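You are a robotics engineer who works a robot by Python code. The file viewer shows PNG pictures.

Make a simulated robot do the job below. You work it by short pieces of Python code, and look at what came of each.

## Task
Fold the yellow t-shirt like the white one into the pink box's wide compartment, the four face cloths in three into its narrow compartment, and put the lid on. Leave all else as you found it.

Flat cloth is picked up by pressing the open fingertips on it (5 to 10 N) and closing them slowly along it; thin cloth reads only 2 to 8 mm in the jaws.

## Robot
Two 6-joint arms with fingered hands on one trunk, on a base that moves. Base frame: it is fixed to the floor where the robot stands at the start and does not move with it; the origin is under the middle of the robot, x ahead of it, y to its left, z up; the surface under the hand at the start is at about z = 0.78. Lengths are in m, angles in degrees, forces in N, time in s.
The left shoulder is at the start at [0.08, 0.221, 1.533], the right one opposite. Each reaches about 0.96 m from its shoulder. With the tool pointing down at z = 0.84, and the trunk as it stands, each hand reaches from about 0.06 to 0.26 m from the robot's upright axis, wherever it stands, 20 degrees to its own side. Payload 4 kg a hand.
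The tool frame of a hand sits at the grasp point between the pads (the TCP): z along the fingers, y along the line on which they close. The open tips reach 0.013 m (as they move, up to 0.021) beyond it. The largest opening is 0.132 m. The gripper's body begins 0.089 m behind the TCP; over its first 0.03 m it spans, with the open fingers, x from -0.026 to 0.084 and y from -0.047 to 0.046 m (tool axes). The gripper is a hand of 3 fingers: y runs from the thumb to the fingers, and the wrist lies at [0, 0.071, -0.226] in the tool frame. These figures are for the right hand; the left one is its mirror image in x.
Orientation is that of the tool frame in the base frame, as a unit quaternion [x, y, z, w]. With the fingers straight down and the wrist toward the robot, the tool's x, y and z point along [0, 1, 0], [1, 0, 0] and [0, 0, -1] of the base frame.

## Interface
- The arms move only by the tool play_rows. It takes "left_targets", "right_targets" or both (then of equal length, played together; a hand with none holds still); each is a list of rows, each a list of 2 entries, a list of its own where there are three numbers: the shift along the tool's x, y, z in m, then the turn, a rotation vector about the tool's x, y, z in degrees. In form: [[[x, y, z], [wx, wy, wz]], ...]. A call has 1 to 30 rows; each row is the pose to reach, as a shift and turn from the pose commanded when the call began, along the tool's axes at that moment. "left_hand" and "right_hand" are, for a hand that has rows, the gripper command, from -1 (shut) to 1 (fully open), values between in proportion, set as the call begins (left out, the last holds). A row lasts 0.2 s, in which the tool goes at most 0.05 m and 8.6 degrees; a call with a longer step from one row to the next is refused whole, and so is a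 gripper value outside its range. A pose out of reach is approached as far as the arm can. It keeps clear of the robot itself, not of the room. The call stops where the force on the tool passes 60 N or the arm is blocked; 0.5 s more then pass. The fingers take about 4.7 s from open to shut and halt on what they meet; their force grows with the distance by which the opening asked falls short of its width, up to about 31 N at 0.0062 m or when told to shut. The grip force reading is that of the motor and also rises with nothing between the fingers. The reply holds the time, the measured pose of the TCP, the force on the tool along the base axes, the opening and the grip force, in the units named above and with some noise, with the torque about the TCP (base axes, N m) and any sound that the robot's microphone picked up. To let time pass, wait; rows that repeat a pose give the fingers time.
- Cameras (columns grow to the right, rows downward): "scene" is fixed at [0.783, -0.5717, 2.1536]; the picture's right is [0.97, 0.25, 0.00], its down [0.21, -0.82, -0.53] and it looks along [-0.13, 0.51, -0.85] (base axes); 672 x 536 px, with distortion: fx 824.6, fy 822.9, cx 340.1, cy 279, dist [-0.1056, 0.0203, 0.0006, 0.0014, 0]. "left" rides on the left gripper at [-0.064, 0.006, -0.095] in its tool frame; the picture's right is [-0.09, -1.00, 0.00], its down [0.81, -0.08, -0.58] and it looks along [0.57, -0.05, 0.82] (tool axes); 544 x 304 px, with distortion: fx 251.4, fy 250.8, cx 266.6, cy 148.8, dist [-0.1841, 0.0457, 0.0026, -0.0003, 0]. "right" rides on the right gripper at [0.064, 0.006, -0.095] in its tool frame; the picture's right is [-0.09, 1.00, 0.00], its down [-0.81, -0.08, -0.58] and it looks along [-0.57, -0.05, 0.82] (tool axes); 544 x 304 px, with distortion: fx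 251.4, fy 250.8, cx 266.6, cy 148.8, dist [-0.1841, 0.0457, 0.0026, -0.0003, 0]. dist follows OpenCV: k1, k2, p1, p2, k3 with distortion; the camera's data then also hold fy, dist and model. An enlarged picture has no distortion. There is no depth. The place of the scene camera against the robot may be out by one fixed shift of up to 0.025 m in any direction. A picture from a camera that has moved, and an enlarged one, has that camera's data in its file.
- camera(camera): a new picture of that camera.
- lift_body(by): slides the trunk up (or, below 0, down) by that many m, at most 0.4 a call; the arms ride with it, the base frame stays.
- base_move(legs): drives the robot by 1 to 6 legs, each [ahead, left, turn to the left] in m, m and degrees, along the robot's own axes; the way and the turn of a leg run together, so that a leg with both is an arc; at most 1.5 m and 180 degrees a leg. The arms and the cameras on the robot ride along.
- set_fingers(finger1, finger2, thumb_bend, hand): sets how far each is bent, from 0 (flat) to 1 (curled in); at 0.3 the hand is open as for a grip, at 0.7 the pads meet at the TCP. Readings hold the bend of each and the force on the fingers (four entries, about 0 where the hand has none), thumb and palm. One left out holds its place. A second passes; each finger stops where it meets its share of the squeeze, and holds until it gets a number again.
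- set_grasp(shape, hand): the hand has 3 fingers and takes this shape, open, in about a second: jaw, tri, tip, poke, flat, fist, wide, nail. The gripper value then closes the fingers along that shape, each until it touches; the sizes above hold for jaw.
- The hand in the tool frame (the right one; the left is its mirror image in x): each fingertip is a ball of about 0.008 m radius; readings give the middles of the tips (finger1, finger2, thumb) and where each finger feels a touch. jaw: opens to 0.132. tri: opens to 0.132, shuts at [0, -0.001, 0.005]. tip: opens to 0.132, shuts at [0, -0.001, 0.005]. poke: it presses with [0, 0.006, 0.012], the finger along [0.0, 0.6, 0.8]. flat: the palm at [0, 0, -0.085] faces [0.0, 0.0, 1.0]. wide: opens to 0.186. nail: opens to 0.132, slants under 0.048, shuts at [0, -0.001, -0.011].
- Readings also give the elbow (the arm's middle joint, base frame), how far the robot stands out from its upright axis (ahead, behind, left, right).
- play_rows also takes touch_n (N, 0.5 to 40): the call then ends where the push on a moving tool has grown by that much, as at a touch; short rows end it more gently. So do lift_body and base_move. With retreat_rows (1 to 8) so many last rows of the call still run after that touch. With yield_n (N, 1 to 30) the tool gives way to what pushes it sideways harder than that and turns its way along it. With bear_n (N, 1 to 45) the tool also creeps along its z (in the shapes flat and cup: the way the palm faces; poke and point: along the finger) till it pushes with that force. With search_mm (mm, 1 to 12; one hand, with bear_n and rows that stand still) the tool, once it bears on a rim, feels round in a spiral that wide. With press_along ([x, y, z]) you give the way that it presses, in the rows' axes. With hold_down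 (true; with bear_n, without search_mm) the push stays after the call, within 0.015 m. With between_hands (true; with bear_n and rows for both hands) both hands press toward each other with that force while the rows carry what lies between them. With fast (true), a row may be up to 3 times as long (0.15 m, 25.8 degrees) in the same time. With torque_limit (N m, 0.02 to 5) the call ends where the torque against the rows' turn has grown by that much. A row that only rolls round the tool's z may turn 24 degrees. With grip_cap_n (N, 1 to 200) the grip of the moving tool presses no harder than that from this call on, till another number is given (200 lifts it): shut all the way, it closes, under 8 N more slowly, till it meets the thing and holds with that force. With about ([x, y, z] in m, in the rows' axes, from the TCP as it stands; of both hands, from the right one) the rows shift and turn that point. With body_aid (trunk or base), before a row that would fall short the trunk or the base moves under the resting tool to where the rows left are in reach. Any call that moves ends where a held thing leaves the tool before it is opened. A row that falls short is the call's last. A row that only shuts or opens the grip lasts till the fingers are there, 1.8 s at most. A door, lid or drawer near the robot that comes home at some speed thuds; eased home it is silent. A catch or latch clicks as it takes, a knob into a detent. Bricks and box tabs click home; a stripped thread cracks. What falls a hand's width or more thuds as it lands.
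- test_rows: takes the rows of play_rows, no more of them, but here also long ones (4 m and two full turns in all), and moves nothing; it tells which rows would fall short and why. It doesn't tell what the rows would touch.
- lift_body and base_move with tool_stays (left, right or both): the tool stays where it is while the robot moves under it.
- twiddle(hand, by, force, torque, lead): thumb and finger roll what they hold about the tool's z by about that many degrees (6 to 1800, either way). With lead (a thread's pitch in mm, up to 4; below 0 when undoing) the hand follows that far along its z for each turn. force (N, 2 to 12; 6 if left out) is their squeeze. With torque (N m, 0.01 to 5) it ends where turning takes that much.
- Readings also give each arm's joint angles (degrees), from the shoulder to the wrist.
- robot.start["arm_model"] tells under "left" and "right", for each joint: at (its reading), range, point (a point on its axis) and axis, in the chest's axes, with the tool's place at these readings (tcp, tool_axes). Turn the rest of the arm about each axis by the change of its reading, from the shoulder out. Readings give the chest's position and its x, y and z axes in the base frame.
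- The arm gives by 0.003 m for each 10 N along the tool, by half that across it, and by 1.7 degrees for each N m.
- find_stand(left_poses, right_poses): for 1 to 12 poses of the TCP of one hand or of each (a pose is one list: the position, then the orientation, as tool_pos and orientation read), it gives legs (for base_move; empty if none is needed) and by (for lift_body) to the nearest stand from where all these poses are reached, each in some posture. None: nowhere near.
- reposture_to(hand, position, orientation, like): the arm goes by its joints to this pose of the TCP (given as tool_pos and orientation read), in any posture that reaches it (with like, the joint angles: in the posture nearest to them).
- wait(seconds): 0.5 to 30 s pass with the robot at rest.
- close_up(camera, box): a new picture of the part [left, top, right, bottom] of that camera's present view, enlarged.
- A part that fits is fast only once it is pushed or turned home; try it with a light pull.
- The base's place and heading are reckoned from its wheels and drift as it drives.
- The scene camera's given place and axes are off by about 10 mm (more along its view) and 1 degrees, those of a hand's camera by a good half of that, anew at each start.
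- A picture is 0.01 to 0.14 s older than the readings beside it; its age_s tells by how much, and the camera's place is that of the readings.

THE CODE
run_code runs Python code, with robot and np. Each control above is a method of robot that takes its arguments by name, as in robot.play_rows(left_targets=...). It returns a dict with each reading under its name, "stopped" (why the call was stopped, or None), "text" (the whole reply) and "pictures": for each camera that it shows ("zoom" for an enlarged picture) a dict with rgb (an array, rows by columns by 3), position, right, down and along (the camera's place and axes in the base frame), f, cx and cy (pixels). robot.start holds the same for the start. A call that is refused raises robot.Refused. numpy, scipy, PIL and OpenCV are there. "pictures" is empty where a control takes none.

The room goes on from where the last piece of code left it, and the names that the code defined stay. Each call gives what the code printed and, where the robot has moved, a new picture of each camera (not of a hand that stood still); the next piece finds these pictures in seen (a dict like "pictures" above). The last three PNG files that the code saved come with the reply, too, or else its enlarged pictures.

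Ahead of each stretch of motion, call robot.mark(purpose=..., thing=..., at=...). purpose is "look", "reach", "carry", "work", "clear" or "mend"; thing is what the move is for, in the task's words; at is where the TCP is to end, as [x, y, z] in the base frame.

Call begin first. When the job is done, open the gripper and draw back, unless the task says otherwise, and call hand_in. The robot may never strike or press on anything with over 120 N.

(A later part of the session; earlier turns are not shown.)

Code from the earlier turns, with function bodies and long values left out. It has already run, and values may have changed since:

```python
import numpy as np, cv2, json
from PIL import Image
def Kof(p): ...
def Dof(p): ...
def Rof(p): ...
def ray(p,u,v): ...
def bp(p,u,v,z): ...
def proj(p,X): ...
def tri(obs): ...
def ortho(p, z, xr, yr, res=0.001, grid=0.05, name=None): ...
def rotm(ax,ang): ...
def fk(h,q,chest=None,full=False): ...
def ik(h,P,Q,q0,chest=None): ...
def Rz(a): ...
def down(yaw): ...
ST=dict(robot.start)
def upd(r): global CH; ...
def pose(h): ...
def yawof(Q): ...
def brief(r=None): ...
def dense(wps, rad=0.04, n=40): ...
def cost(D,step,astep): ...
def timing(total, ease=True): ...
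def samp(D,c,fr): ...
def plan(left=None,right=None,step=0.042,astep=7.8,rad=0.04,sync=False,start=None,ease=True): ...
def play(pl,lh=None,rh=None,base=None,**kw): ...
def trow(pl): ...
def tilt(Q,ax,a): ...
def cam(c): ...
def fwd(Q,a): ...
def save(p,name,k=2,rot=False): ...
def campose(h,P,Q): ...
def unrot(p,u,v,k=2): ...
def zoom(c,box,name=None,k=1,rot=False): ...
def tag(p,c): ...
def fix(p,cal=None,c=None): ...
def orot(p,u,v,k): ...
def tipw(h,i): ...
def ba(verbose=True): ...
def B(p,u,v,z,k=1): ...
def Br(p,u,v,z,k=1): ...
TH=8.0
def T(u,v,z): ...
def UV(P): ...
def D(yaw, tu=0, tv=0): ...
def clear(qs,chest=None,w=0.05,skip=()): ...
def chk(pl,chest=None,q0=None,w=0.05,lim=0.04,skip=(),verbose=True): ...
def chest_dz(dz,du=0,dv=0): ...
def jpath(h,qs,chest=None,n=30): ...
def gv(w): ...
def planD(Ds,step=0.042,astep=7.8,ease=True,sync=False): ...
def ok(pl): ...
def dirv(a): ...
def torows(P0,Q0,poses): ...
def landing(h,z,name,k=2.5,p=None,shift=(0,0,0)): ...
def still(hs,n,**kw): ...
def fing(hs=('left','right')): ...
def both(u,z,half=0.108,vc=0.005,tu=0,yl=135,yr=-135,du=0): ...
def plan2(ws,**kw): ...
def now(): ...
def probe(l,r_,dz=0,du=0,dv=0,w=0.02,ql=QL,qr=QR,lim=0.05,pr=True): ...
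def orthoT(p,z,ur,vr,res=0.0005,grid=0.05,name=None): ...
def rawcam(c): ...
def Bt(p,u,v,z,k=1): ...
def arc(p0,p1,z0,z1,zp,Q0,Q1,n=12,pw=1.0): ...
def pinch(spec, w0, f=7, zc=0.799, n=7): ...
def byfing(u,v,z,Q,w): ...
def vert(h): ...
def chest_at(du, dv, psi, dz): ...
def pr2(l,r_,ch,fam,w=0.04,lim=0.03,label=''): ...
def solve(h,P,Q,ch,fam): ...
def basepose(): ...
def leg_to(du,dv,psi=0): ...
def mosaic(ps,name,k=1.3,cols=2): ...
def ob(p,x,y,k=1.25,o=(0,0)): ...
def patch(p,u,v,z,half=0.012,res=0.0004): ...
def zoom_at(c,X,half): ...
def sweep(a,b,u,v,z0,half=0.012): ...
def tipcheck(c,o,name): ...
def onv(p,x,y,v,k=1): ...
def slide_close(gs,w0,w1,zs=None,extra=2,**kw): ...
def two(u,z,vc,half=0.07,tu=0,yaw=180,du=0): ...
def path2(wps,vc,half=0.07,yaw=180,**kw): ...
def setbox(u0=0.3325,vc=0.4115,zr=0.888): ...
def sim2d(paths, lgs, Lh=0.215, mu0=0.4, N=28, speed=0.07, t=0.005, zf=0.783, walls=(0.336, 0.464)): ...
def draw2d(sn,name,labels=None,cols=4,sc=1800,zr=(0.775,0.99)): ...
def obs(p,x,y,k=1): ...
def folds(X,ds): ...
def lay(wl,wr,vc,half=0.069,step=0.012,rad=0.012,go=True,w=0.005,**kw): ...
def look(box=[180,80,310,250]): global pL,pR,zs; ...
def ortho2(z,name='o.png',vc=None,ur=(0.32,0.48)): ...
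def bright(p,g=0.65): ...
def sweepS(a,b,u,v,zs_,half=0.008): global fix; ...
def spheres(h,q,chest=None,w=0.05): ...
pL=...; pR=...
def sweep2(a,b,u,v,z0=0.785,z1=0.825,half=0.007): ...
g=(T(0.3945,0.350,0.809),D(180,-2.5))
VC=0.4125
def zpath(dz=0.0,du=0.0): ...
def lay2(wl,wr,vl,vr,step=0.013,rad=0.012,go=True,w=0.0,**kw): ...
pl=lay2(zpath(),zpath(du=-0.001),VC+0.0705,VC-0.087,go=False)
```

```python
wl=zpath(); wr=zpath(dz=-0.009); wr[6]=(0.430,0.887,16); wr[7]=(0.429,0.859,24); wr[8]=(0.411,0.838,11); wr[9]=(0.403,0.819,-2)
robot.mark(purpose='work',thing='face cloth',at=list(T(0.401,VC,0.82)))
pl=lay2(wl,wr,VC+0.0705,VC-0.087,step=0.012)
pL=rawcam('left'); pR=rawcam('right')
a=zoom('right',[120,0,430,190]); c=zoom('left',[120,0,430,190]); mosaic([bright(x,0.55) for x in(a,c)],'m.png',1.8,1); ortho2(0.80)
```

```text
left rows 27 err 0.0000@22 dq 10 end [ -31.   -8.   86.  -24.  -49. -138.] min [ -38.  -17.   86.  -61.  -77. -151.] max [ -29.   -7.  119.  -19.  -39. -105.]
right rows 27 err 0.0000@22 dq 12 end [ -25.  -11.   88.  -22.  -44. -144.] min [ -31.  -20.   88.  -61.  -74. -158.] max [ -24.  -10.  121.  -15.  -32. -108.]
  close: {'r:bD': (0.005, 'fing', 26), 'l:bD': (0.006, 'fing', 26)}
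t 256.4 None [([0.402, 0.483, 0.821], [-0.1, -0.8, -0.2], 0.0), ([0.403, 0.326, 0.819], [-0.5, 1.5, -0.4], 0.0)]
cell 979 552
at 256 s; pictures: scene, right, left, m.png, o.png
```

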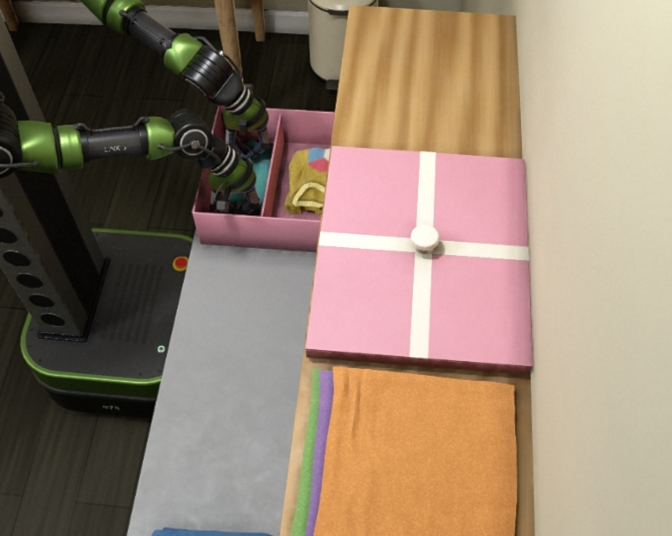

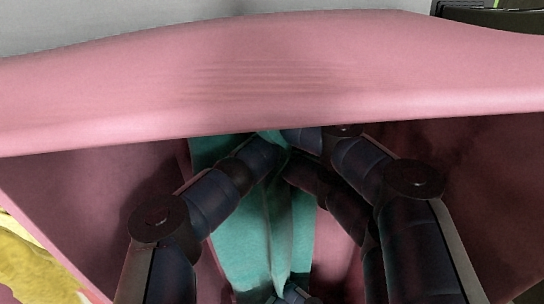

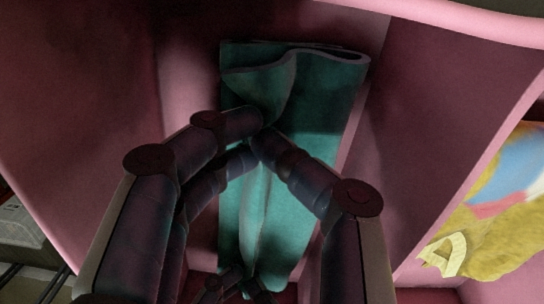

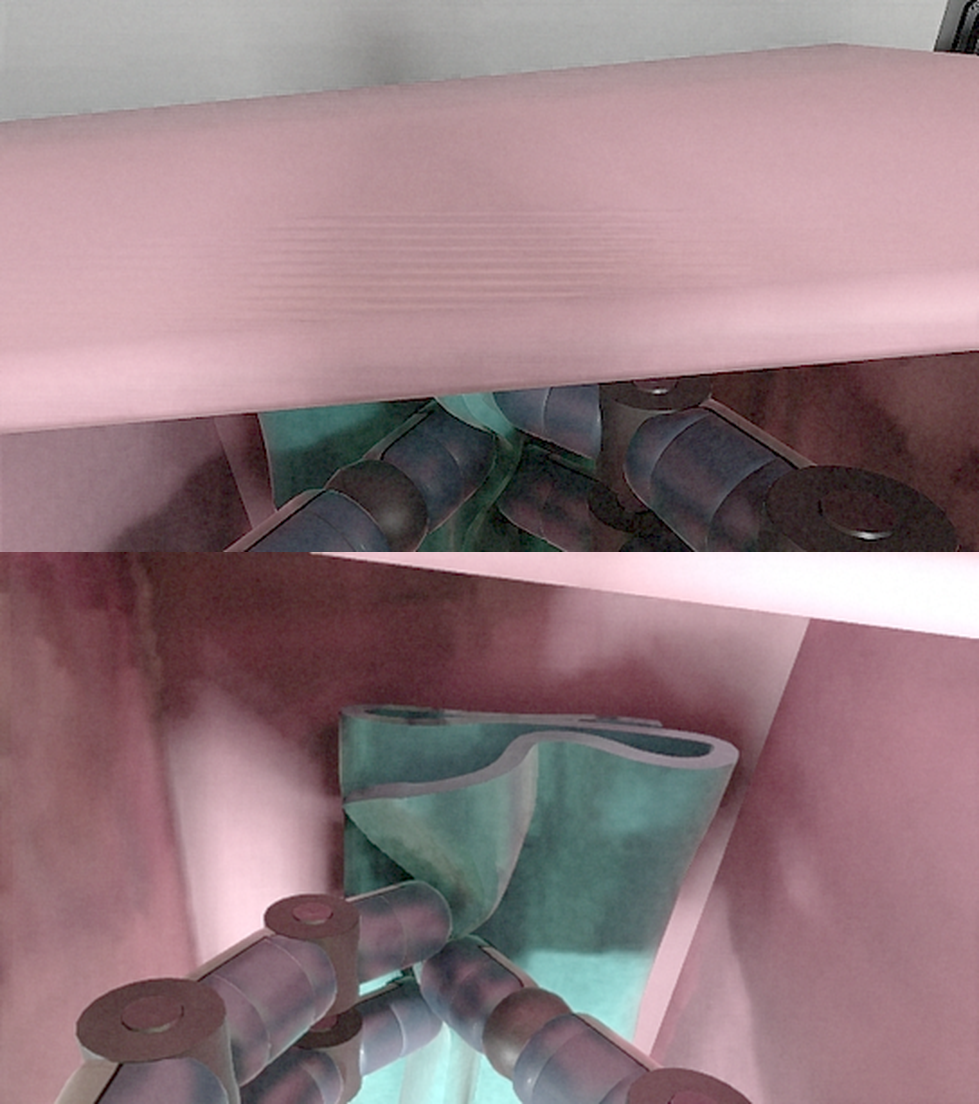

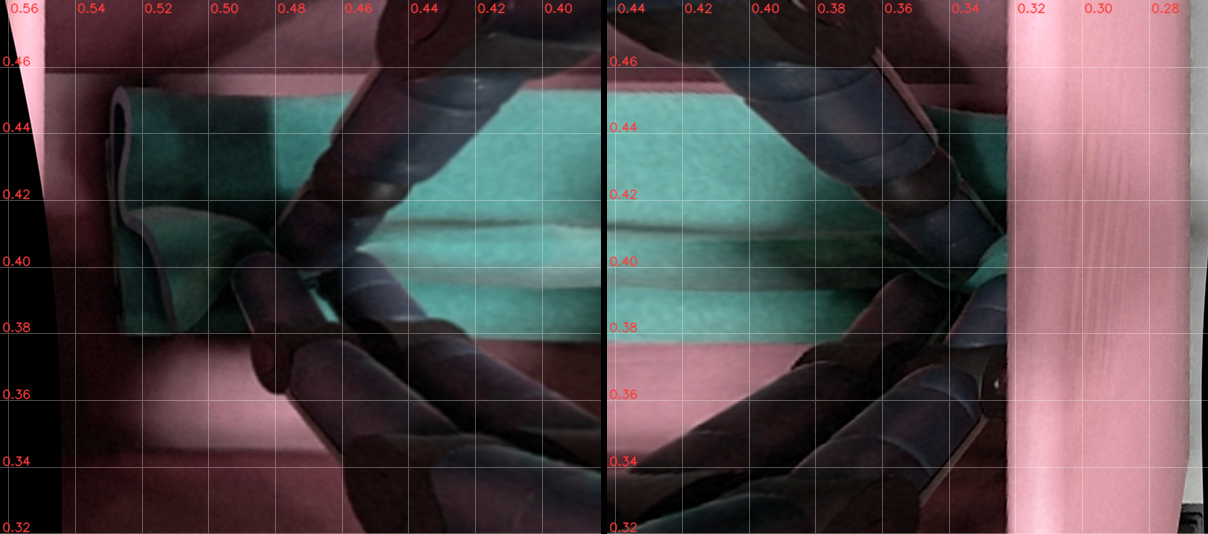

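```python
def release(vl,vr,z,u=0.390,tilt=-11,w=0.03,zup=0.94,uup=0.40,go=True):
    pa=plan(left=[(T(u,vl,z),D(180,tilt))],right=[(T(u,vr,z),D(180,tilt))],step=0.004,astep=2.0,sync=True,ease=False)
    st={h:pa[h][-1] for h in pa}
    pb=plan(left=[(T(u,vl,z+0.04),D(180,tilt)),(T(uup,VC+0.07,zup),D(180,0))],right=[(T(u,vr,z+0.04),D(180,tilt)),(T(uup,VC-0.07,zup),D(180,0))],step=0.02,sync=True,start=st,rad=0.02)
    n=len(pa['left']); pl={h:pa[h]+[pa[h][-1]]*max(0,6-n)+pb[h] for h in pa}
    chk({h:pl[h][4:] for h in pl},w=w,lim=0.012)
    if go and ok(pl):
        r=play(pl,lh=gv(w),rh=gv(w)); print('t',r['time_s'],r['stopped'],[(UV(pose(h)[0]).round(3).tolist(),r[h+'_contact_force'],r[h+'_gripper_width']) for h in('left','right')])
release(VC+0.0705,VC-0.087,0.821,go=False)
```

```text
left rows 10 err 0.0000@7 dq 4 end [ -32.  -12.  110.  -23.  -64. -144.] min [ -32.  -12.   85.  -23.  -64. -146.] max [ -29.   -6.  110.  -16.  -55. -144.]
right rows 10 err 0.0000@7 dq 4 end [ -29.  -14.  111.  -20.  -62. -148.] min [ -29.  -14.   87.  -20.  -62. -153.] max [ -23.   -8.  111.  -13.  -53. -148.]
  close: {'l:bN': (0.005, 'fing', 0), 'l:bD': (0.005, 'fing', 3), 'r:bN': (0.005, 'fing', 0), 'r:bD': (0.005, 'fing', 3)}
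at 256 s; pictures: none, as the robot has not moved
```

```python
robot.mark(purpose='clear',thing='face cloth',at=list(T(0.40,VC,0.94)))
release(VC+0.0705,VC-0.087,0.821)
pL=rawcam('left'); pR=rawcam('right')
a=zoom('right',[130,0,420,190]); c=zoom('left',[120,0,410,190]); mosaic([bright(x,0.6) for x in(a,c)],'m.png',1.8,1); ortho2(0.803)
zs=zoom('scene',[185,95,305,235]); save(bright(zs),'z.png',1.5)
```

```text
left rows 10 err 0.0000@7 dq 4 end [ -32.  -12.  110.  -23.  -64. -144.] min [ -32.  -12.   85.  -23.  -64. -146.] max [ -29.   -6.  110.  -16.  -55. -144.]
right rows 10 err 0.0000@7 dq 4 end [ -29.  -14.  111.  -20.  -62. -148.] min [ -29.  -14.   87.  -20.  -62. -153.] max [ -23.   -8.  111.  -13.  -53. -148.]
  close: {'l:bN': (0.005, 'fing', 0), 'l:bD': (0.005, 'fing', 3), 'r:bN': (0.005, 'fing', 0), 'r:bD': (0.005, 'fing', 3)}
t 259.9 None [([0.401, 0.483, 0.94], [0.0, -0.1, 0.0], 0.0315), ([0.4, 0.343, 0.94], [-0.1, 0.9, -0.2], 0.0313)]
cell 979 552
at 260 s; pictures: scene, right, left, m.png, o.png, z.png
```

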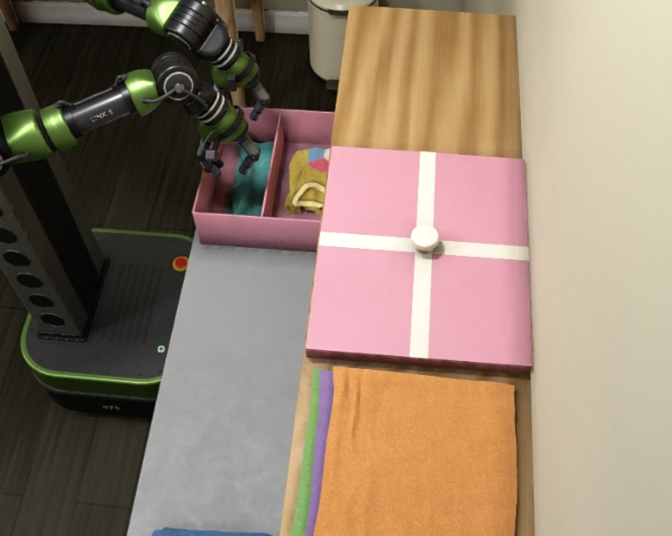

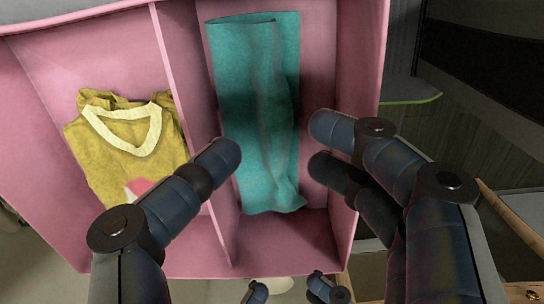

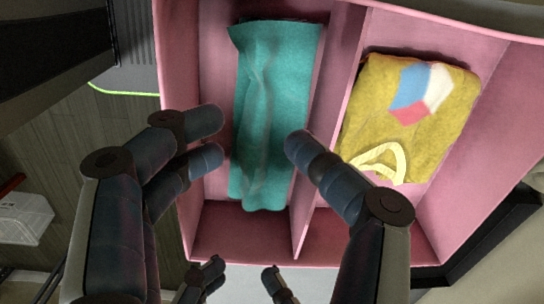

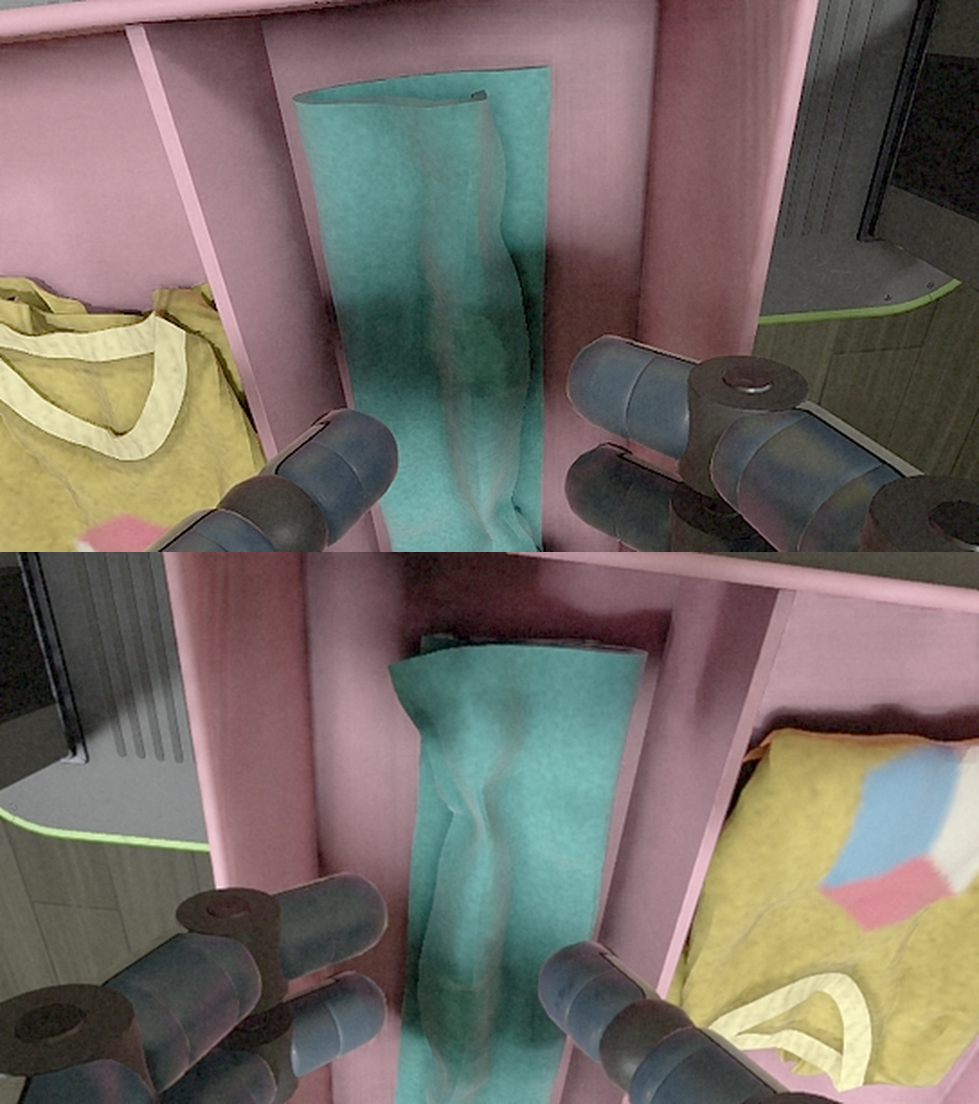

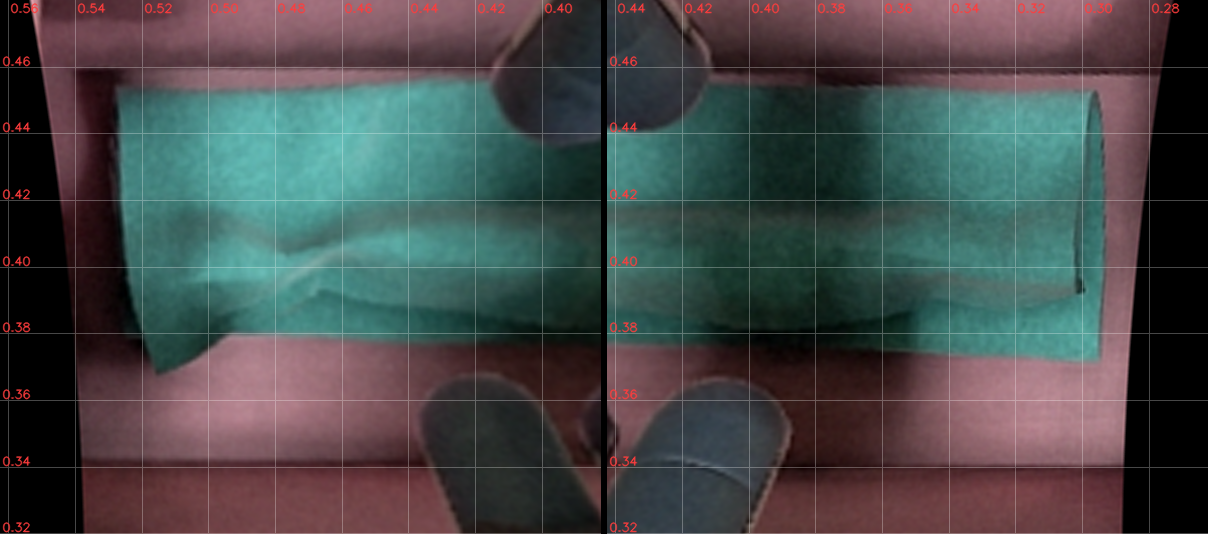

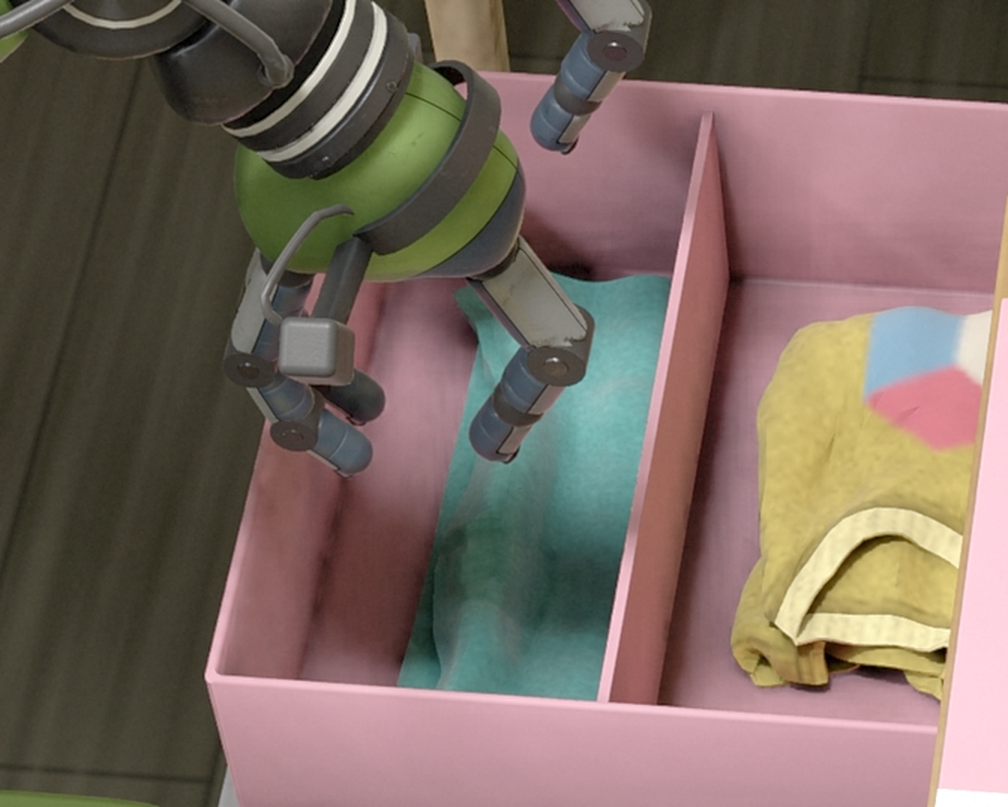

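```python
def profile(v,us=np.arange(0.37,0.456,0.01),z0=0.79,z1=0.86):
    X=T(0.41,v,(z0+z1)/2-0.015); a_=zoom_at(pL,X,75); b_=zoom_at(pR,X,75)
    print('v',v,' '.join('%.3f:%.4f(%.1f)'%((u,)+tuple(sweep2(a_,b_,u,v,z0,z1,0.005)[[1,0]])) for u in us))
profile(0.36,z1=0.835); profile(0.41,z1=0.835)
mosaic([bright(zoom('left',[215,180,305,230]),0.6),bright(zoom('right',[228,180,318,230]),0.6)],'m.png',1.25)
```

```text
v 0.36 0.370:0.7900(0.8) 0.380:0.7905(0.8) 0.390:0.7925(0.6) 0.400:0.8160(0.6) 0.410:0.8305(0.5) 0.420:0.8070(0.8) 0.430:0.8100(0.9) 0.440:0.8110(0.9) 0.450:0.8070(0.5)
v 0.41 0.370:0.8015(0.8) 0.380:0.8330(0.7) 0.390:0.8155(0.8) 0.400:0.8220(0.9) 0.410:0.8185(0.6) 0.420:0.8065(0.7) 0.430:0.8160(0.9) 0.440:0.7930(0.8) 0.450:0.8255(0.6)
cell 680 383
at 260 s; pictures: m.png
```

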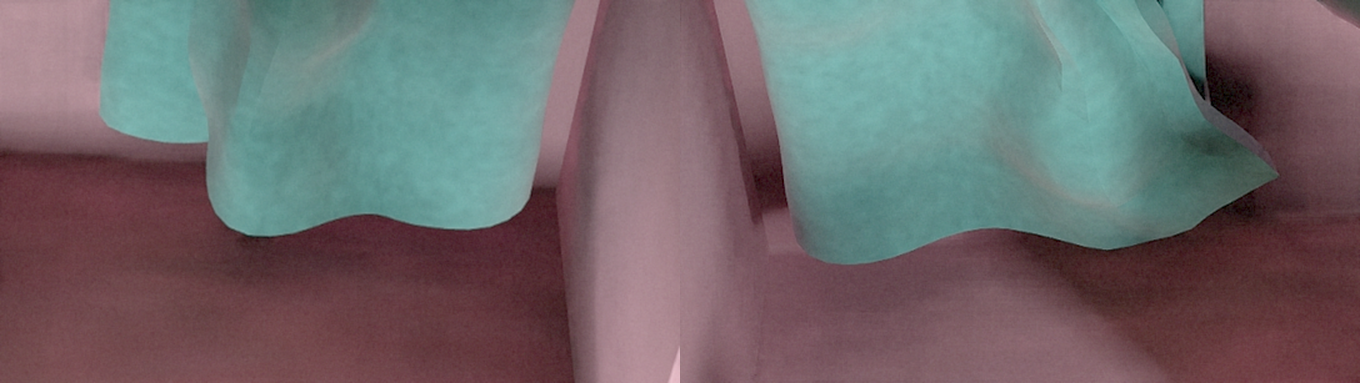

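```python
def to_shelf(ug,vc,zg):
    robot.mark(purpose='reach',thing='face cloth',at=list(T(ug,vc,zg)))
    lg=leg_to(0,vc+0.005); print(lg)
    r=upd(robot.base_move(legs=[lg])); print(r['time_s'],r['stopped'],r['robot x, y, heading'],UV(basepose()[0]).round(4))
    if r['stopped']: return
    pl=path2([(0.45,1.12,2),(0.54,zg+0.015,4),(ug,zg,0)],vc,step=0.045,rad=0.08)
    chk(pl,w=0.034,lim=0.03)
    if ok(pl):
        r=play(pl,lh=gv(0.034),rh=gv(0.034)); brief(r)
chS=chest_at(0,-0.2925,0,0)
st={h:fk(h,ST[h+'_joint angles'],chS) for h in('left','right')}
pl=path2([(0.45,1.12,2),(0.54,1.235,4),(0.668,1.22,0)],-0.2975,step=0.045,rad=0.08,start=st); q=chk(pl,chS,w=0.034,lim=0.04)
```

```text
left rows 12 err 0.0000@8 dq 9 end [ -17.   37.   93.  -11.  -91. -167.] min [ -32.  -12.   93.  -22.  -99. -167.] max [ -17.   37.  127.  -11.  -67. -145.]
right rows 12 err 0.0000@8 dq 9 end [ -16.   36.   94.  -10.  -91. -168.] min [ -29.  -13.   94.  -20.  -99. -168.] max [ -16.   36.  128.  -10.  -66. -149.]
  close: {'arms': (0.03, 'wrist-wrist', 3), 'l:stack': (0.035, 'tip', 11), 'r:stack': (0.035, 'tip', 11)}
at 260 s; pictures: none, as the robot has not moved
```

```python
to_shelf(0.668,-0.2975,1.22)
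pL=rawcam('left'); pR=rawcam('right'); mosaic([pL,pR],'m.png',2,1)
```

```text
[0.006, -0.7164, 0.4]
263.8 None [0.0375, -0.2899, 7.2] [-0.0032 -0.2923  0.    ]
left rows 12 err 0.0000@4 dq 9 end [ -15.   37.   93.  -10.  -91. -168.] min [ -32.  -12.   93.  -22.  -99. -168.] max [ -15.   37.  127.  -10.  -67. -146.]
right rows 12 err 0.0000@8 dq 10 end [ -17.   37.   92.  -10.  -90. -168.] min [ -29.  -13.   92.  -20.  -99. -168.] max [ -17.   37.  126.  -10.  -66. -149.]
  close: {'arms': (0.029, 'wrist-wrist', 0)}
t 266.7 stopped None
  left [0.6923, -0.1286, 1.2205] yaw -172.1 z [ 0. -0. -1.] F [-0.4, -0.2, 0.1] w 0.0345 gf 0.1 q [-15.5, 36.3, 0.0, 94.5, -10.2, -91.7, -167.9]
  right [0.7115, -0.2677, 1.2211] yaw -172.0 z [ 0.  0. -1.] F [-0.4, -0.4, -0.2] w 0.0345 gf 0.1 q [-16.9, 36.9, 0.0, 93.5, -10.5, -91.2, -167.6]
cell 1088 608
at 267 s; pictures: scene, right, left, m.png
```

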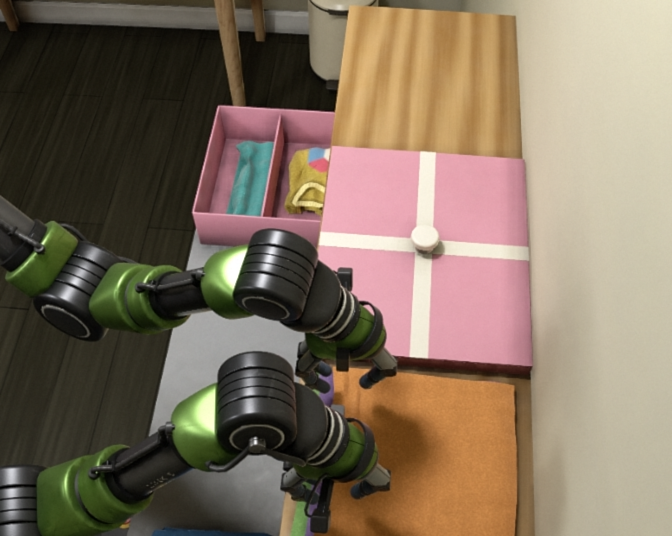

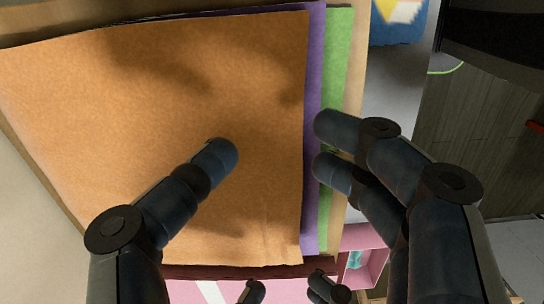

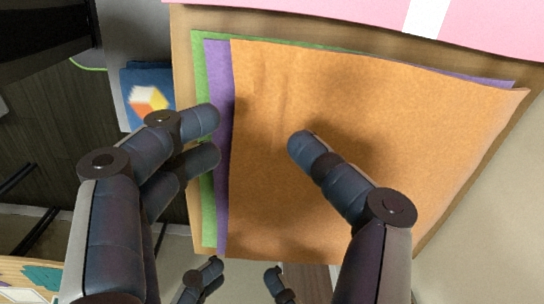

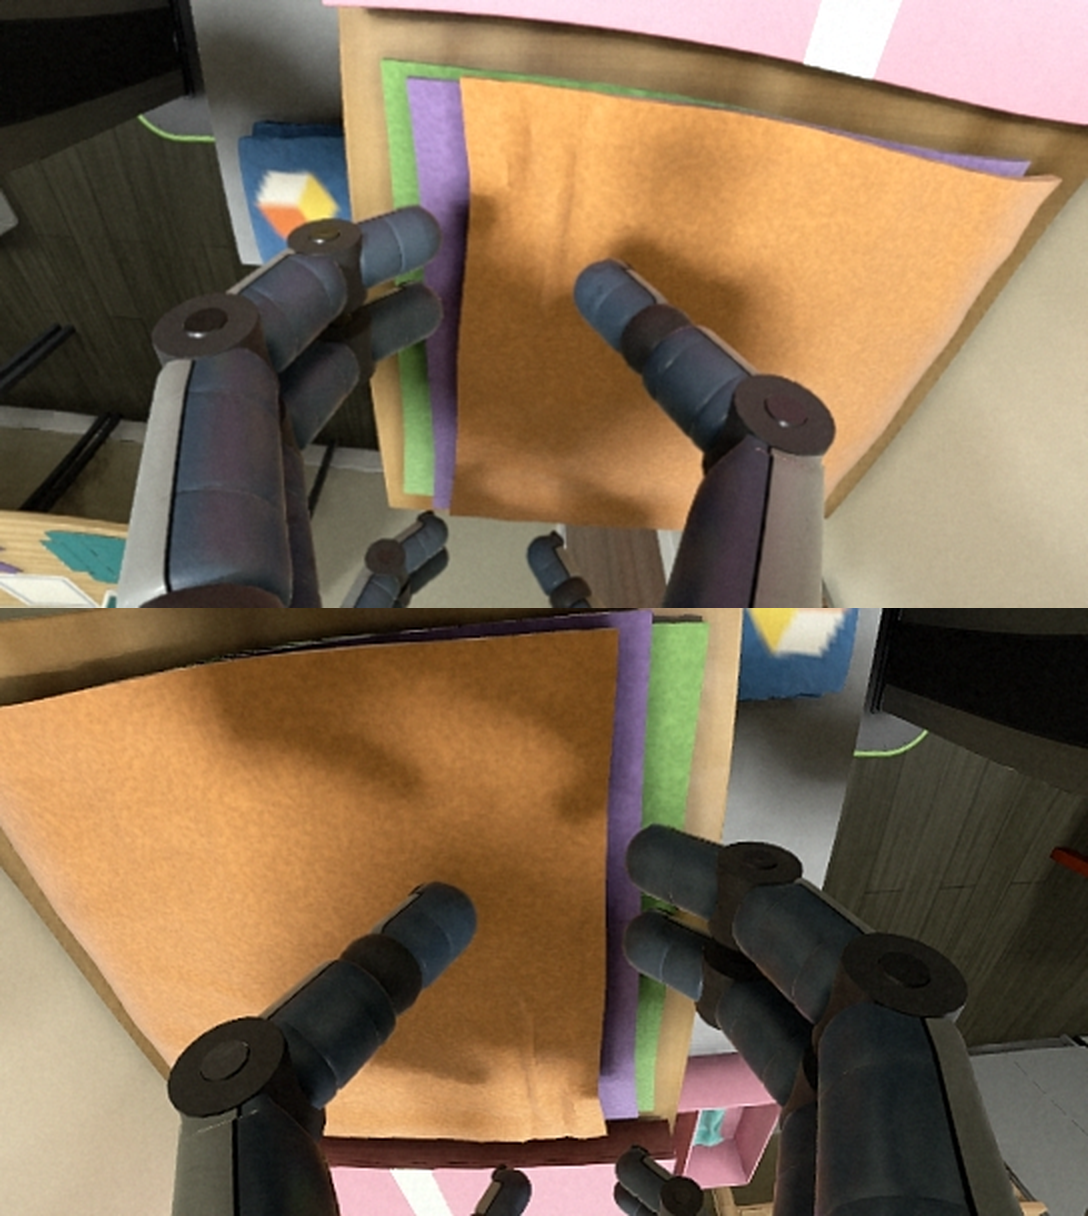

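```python
def edgeview(z,name='o.png',ur=(0.60,0.70),vc=-0.2975):
    a=zoom('left',[130,0,400,200]); b=zoom('right',[170,0,440,200]); ims=[]
    for p_,vr in((a,(vc+0.02,vc+0.135)),(b,(vc-0.135,vc-0.02))):
        orthoT(p_,z,ur,vr,res=0.00018,grid=0.01,name=name); ims.append(Image.open(name).copy())
    M=Image.new('RGB',(ims[0].width*2+6,ims[0].height)); M.paste(ims[0],(0,0)); M.paste(ims[1],(ims[0].width+6,0)); M.save(name)
edgeview(1.169)
for (u,v) in ((0.665,-0.225),(0.69,-0.22),(0.665,-0.30),(0.665,-0.37),(0.69,-0.375)):
    X=T(u,v,1.169); a_=zoom_at(pL,X,50); b_=zoom_at(pR,X,50); print(u,v,sweep2(a_,b_,u,v,1.158,1.18,0.009))
```

```text
0.665 -0.225 [ 0.9285  1.1715 -0.002 ]
0.69 -0.22 [ 0.7804  1.1715 -0.002 ]
0.665 -0.3 [ 0.5927  1.1695 -0.002 ]
0.665 -0.37 [ 0.9483  1.171  -0.002 ]
0.69 -0.375 [ 0.5709  1.1695 -0.002 ]
at 267 s; pictures: o.png
```

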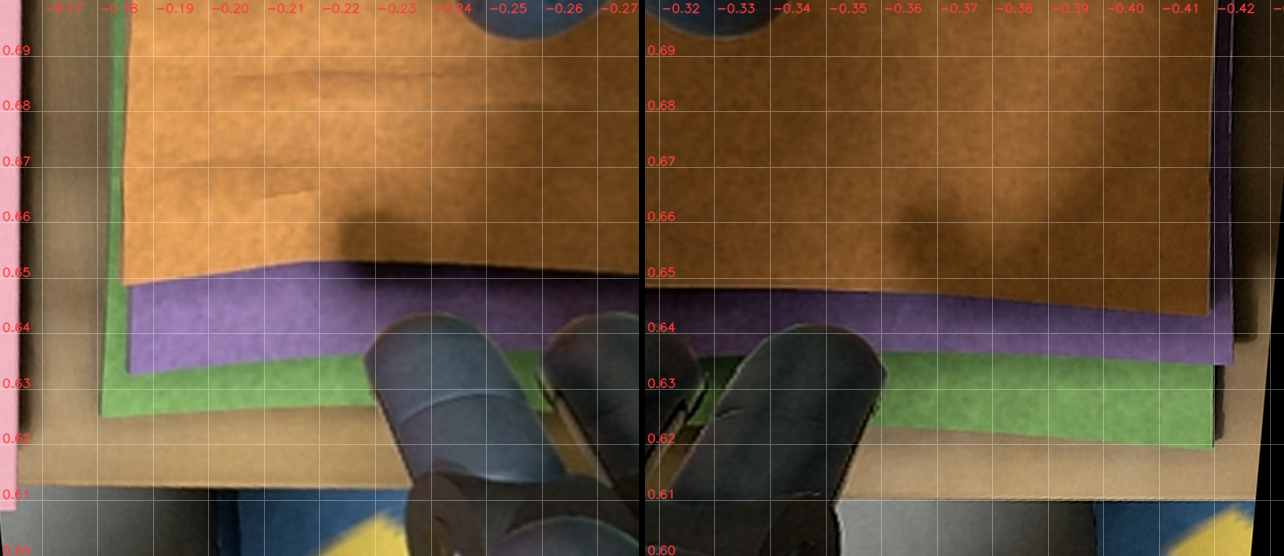

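```python
def pick_down(ul,ur_,vc,z,tilt,half=0.07):
    global GL,GR
    GL=(T(ul+0.0173,vc+half,z),D(180,tilt)); GR=(T(ur_+0.0173,vc-half,z),D(180,tilt))
    pl=plan(left=[(GL[0]+[0,0,0.016],GL[1]),GL],right=[(GR[0]+[0,0,0.016],GR[1]),GR],step=0.011,rad=0.01)
    robot.mark(purpose='reach',thing='face cloth',at=list((GL[0]+GR[0])/2))
    if ok(pl):
        r=play(pl); brief(r)
        for h in('left','right'): print(h,[UV(tipw(h,i)).round(4).tolist() for i in range(3)])
def tips4(name='m.png'):
    a=zoom('left',[160,224,302,304]); b=zoom('right',[222,224,364,304]); a1=zoom('left',[165,55,365,168]); b1=zoom('right',[175,60,375,173]); mosaic([bright(x,0.7) for x in(a,b,a1,b1)],name,1.25)
pick_down(0.6528,0.647,-0.3015,1.1735,-2); tips4()
```

```text
t 268.4 stopped None
  left [0.6966, -0.1365, 1.174] yaw -171.7 z [-0.04 -0.   -1.  ] F [0.1, 0.0, 1.9] w 0.0345 gf 0.0 q [-16.1, 34.7, 0.0, 88.8, -10.5, -86.8, -165.9]
  right [0.7091, -0.2751, 1.1736] yaw -172.0 z [-0.03 -0.01 -1.  ] F [0.8, 0.5, 0.4] w 0.0347 gf 0.0 q [-16.1, 33.7, 0.0, 90.5, -9.7, -87.0, -167.2]
left [[0.6456, -0.2205, 1.1699], [0.6457, -0.2445, 1.1695], [0.6965, -0.2317, 1.1691]]
right [[0.6384, -0.3835, 1.169], [0.6388, -0.3597, 1.1687], [0.6902, -0.3707, 1.169]]
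cell 680 383
at 268 s; pictures: scene, right, left, m.png
```

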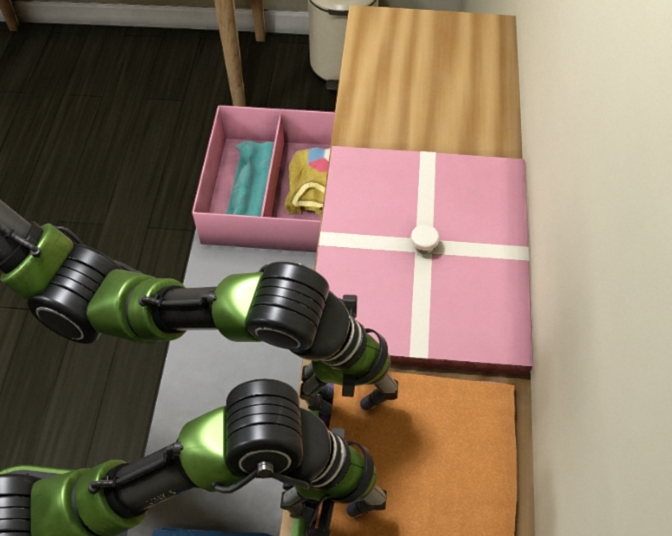

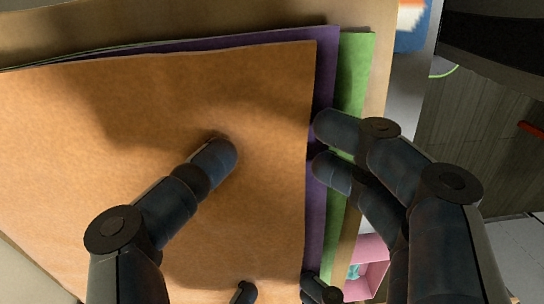

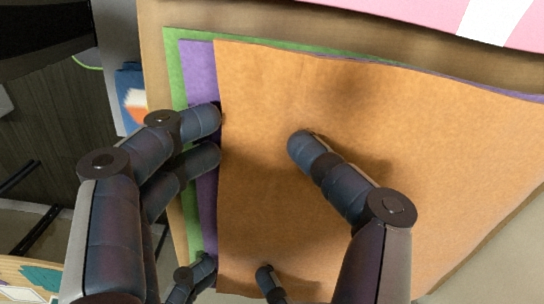

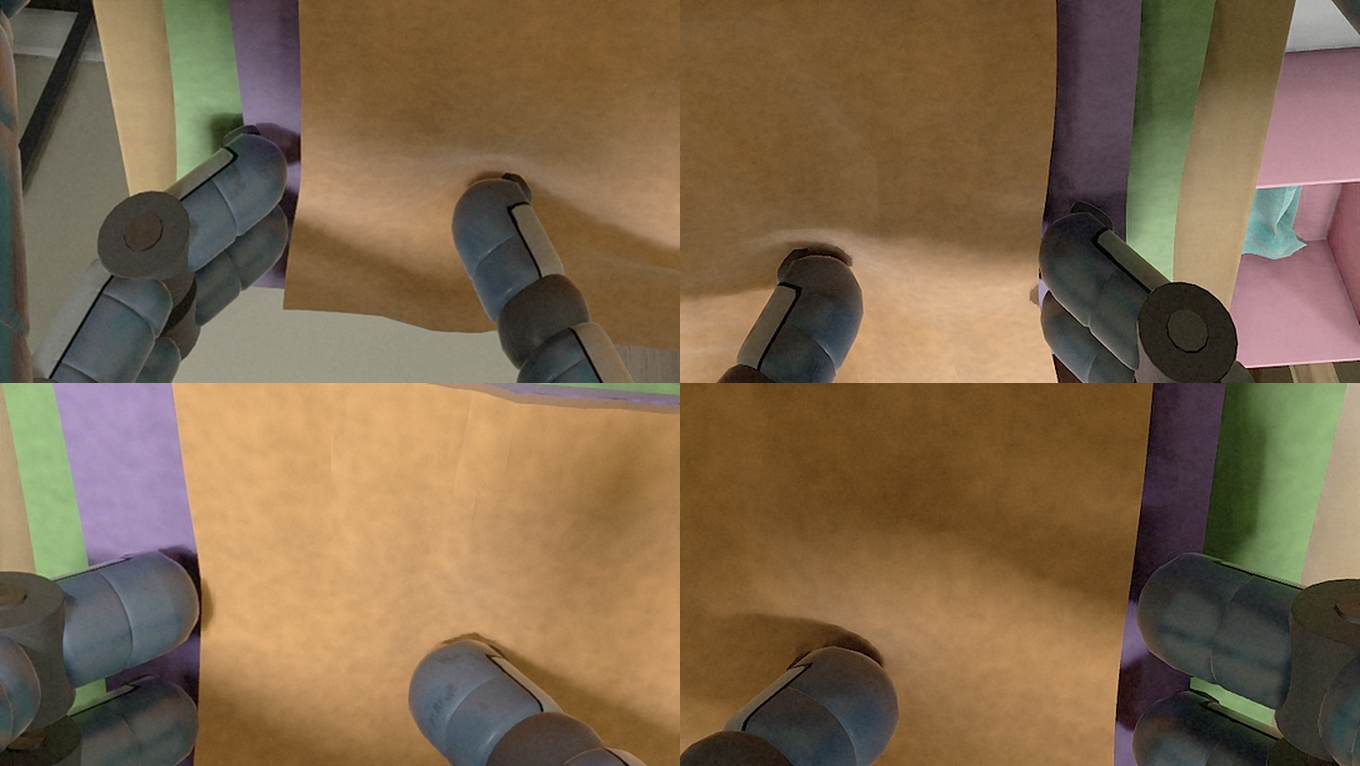

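```python
def pick_close(dzl=0.0,dzr=0.0,sl=0.0165,**kw):
    du=Rz(TH)@np.array([sl,0,0]); fr=np.minimum(1,np.arange(1,9)/6)
    pl={h:[(g[0]+du*f+[0,0,dz],g[1]) for f in fr] for h,g,dz in(('left',GL,dzl),('right',GR,dzr))}
    r=play(pl,lh=-1,rh=-1,grip_cap_n=12,**kw); brief(r); fing()
pick_close(0.0006,0.0); tips4()
```

```text
t 270.6 stopped None
  left [0.7123, -0.1341, 1.1733] yaw -172.2 z [-0.03 -0.   -1.  ] F [-0.7, -2.5, 1.9] w 0.0 gf 12.3 q [-15.7, 36.5, 0.0, 85.4, -10.0, -84.6, -166.5]
  right [0.7266, -0.2729, 1.1738] yaw -172.0 z [-0.03 -0.01 -1.  ] F [-0.8, 1.7, 2.1] w 0.0 gf 11.5 q [-15.6, 36.1, 0.0, 86.2, -9.4, -85.2, -167.3]
   left tips [[-0.0121, 0.0058, 0.0061], [0.0115, 0.0063, 0.0065], [-0.0003, -0.011, 0.0041]] ff [0.0, 0.0, 0.0, 0.0, 0.0, 0.0]
   right tips [[0.0118, 0.0077, 0.0055], [-0.0117, 0.0073, 0.0065], [0.0005, -0.0086, 0.0035]] ff [0.1, 0.0, 0.1, 0.2, 0.0, 0.0]
cell 680 383
at 271 s; pictures: scene, right, left, m.png
```

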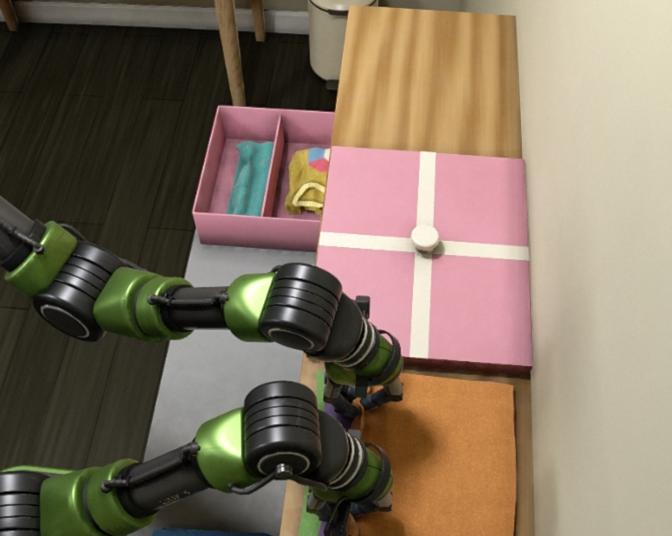

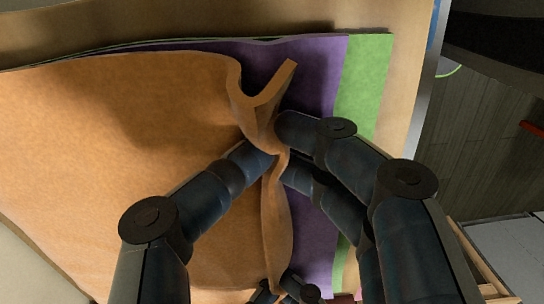

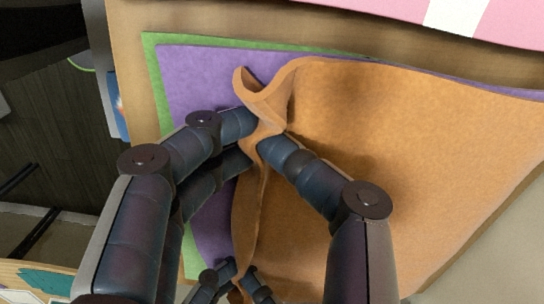

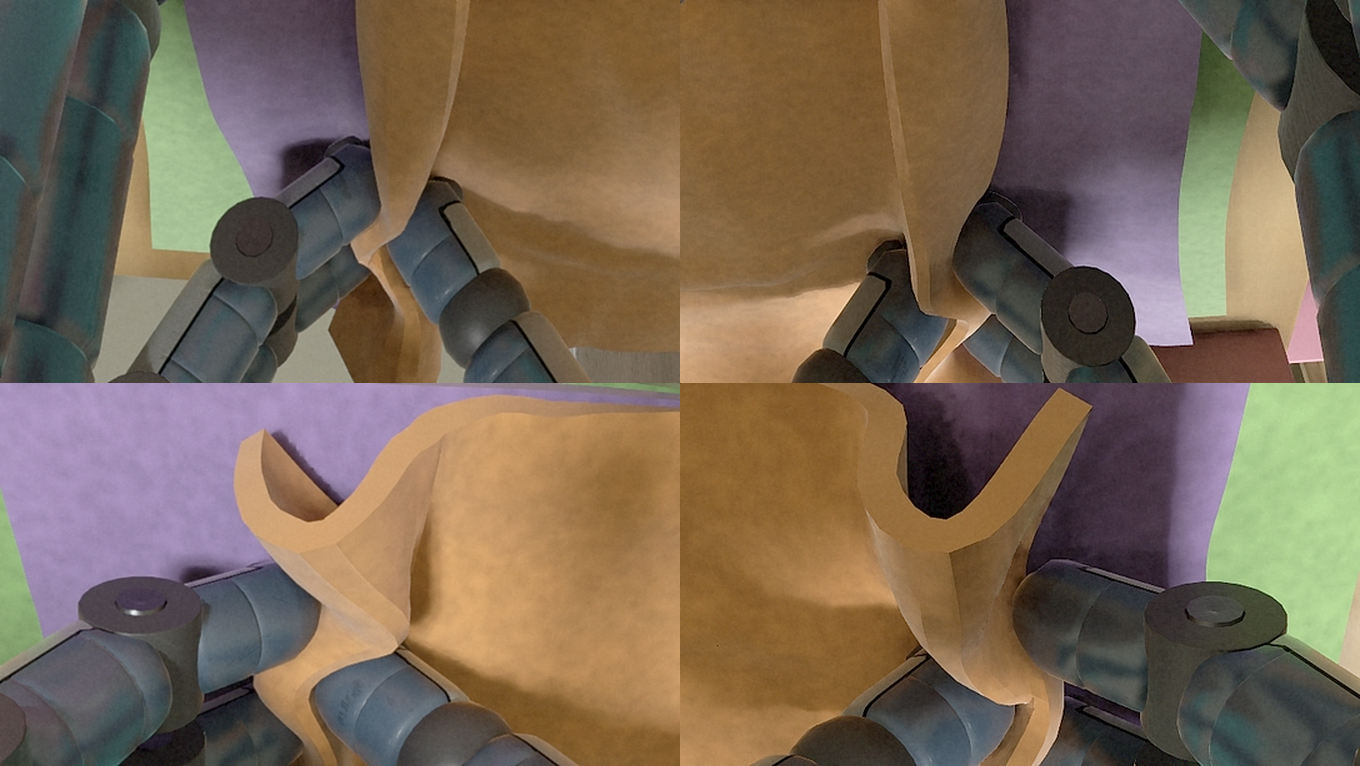

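```python
robot.mark(purpose='carry',thing='face cloth',at=list(T(0.42,-0.3015,1.15)))
pl=path2([(0.681,1.20,0),(0.665,1.25,4)],-0.3015,half=0.0685,step=0.02,rad=0.02)
chk(pl,w=0.0,lim=0.02,skip=('stack',))
if ok(pl):
    r=play(pl); brief(r)
    pL=rawcam('left'); pR=rawcam('right'); mosaic([bright(pL,0.8),bright(pR,0.8)],'m.png',2,1)
```

```text
left rows 6 err 0.0000@3 dq 3 end [ -17.   37.   98.  -12.  -92. -168.] min [ -17.   37.   86.  -12.  -92. -168.] max [ -16.   37.   98.  -10.  -85. -167.]
right rows 6 err 0.0000@0 dq 3 end [ -17.   37.   98.  -11.  -92. -169.] min [ -17.   37.   87.  -11.  -92. -169.] max [ -16.   37.   98.   -9.  -86. -167.]
  close: {'l:shelf': (0.019, 'tip', 0), 'r:shelf': (0.019, 'tip', 0)}
t 272.8 stopped None
  left [0.6905, -0.1378, 1.2496] yaw -171.9 z [ 0.06  0.01 -1.  ] F [-0.2, -1.0, -0.2] w 0.0 gf 11.8 q [-17.1, 36.7, 0.0, 98.6, -12.3, -92.8, -167.7]
  right [0.7098, -0.2745, 1.2493] yaw -172.1 z [ 0.06  0.01 -1.  ] F [0.8, 0.8, -0.2] w 0.0 gf 12.3 q [-16.7, 36.7, 0.0, 98.6, -11.1, -92.3, -168.6]
cell 1088 608
at 273 s; pictures: scene, right, left, m.png
```

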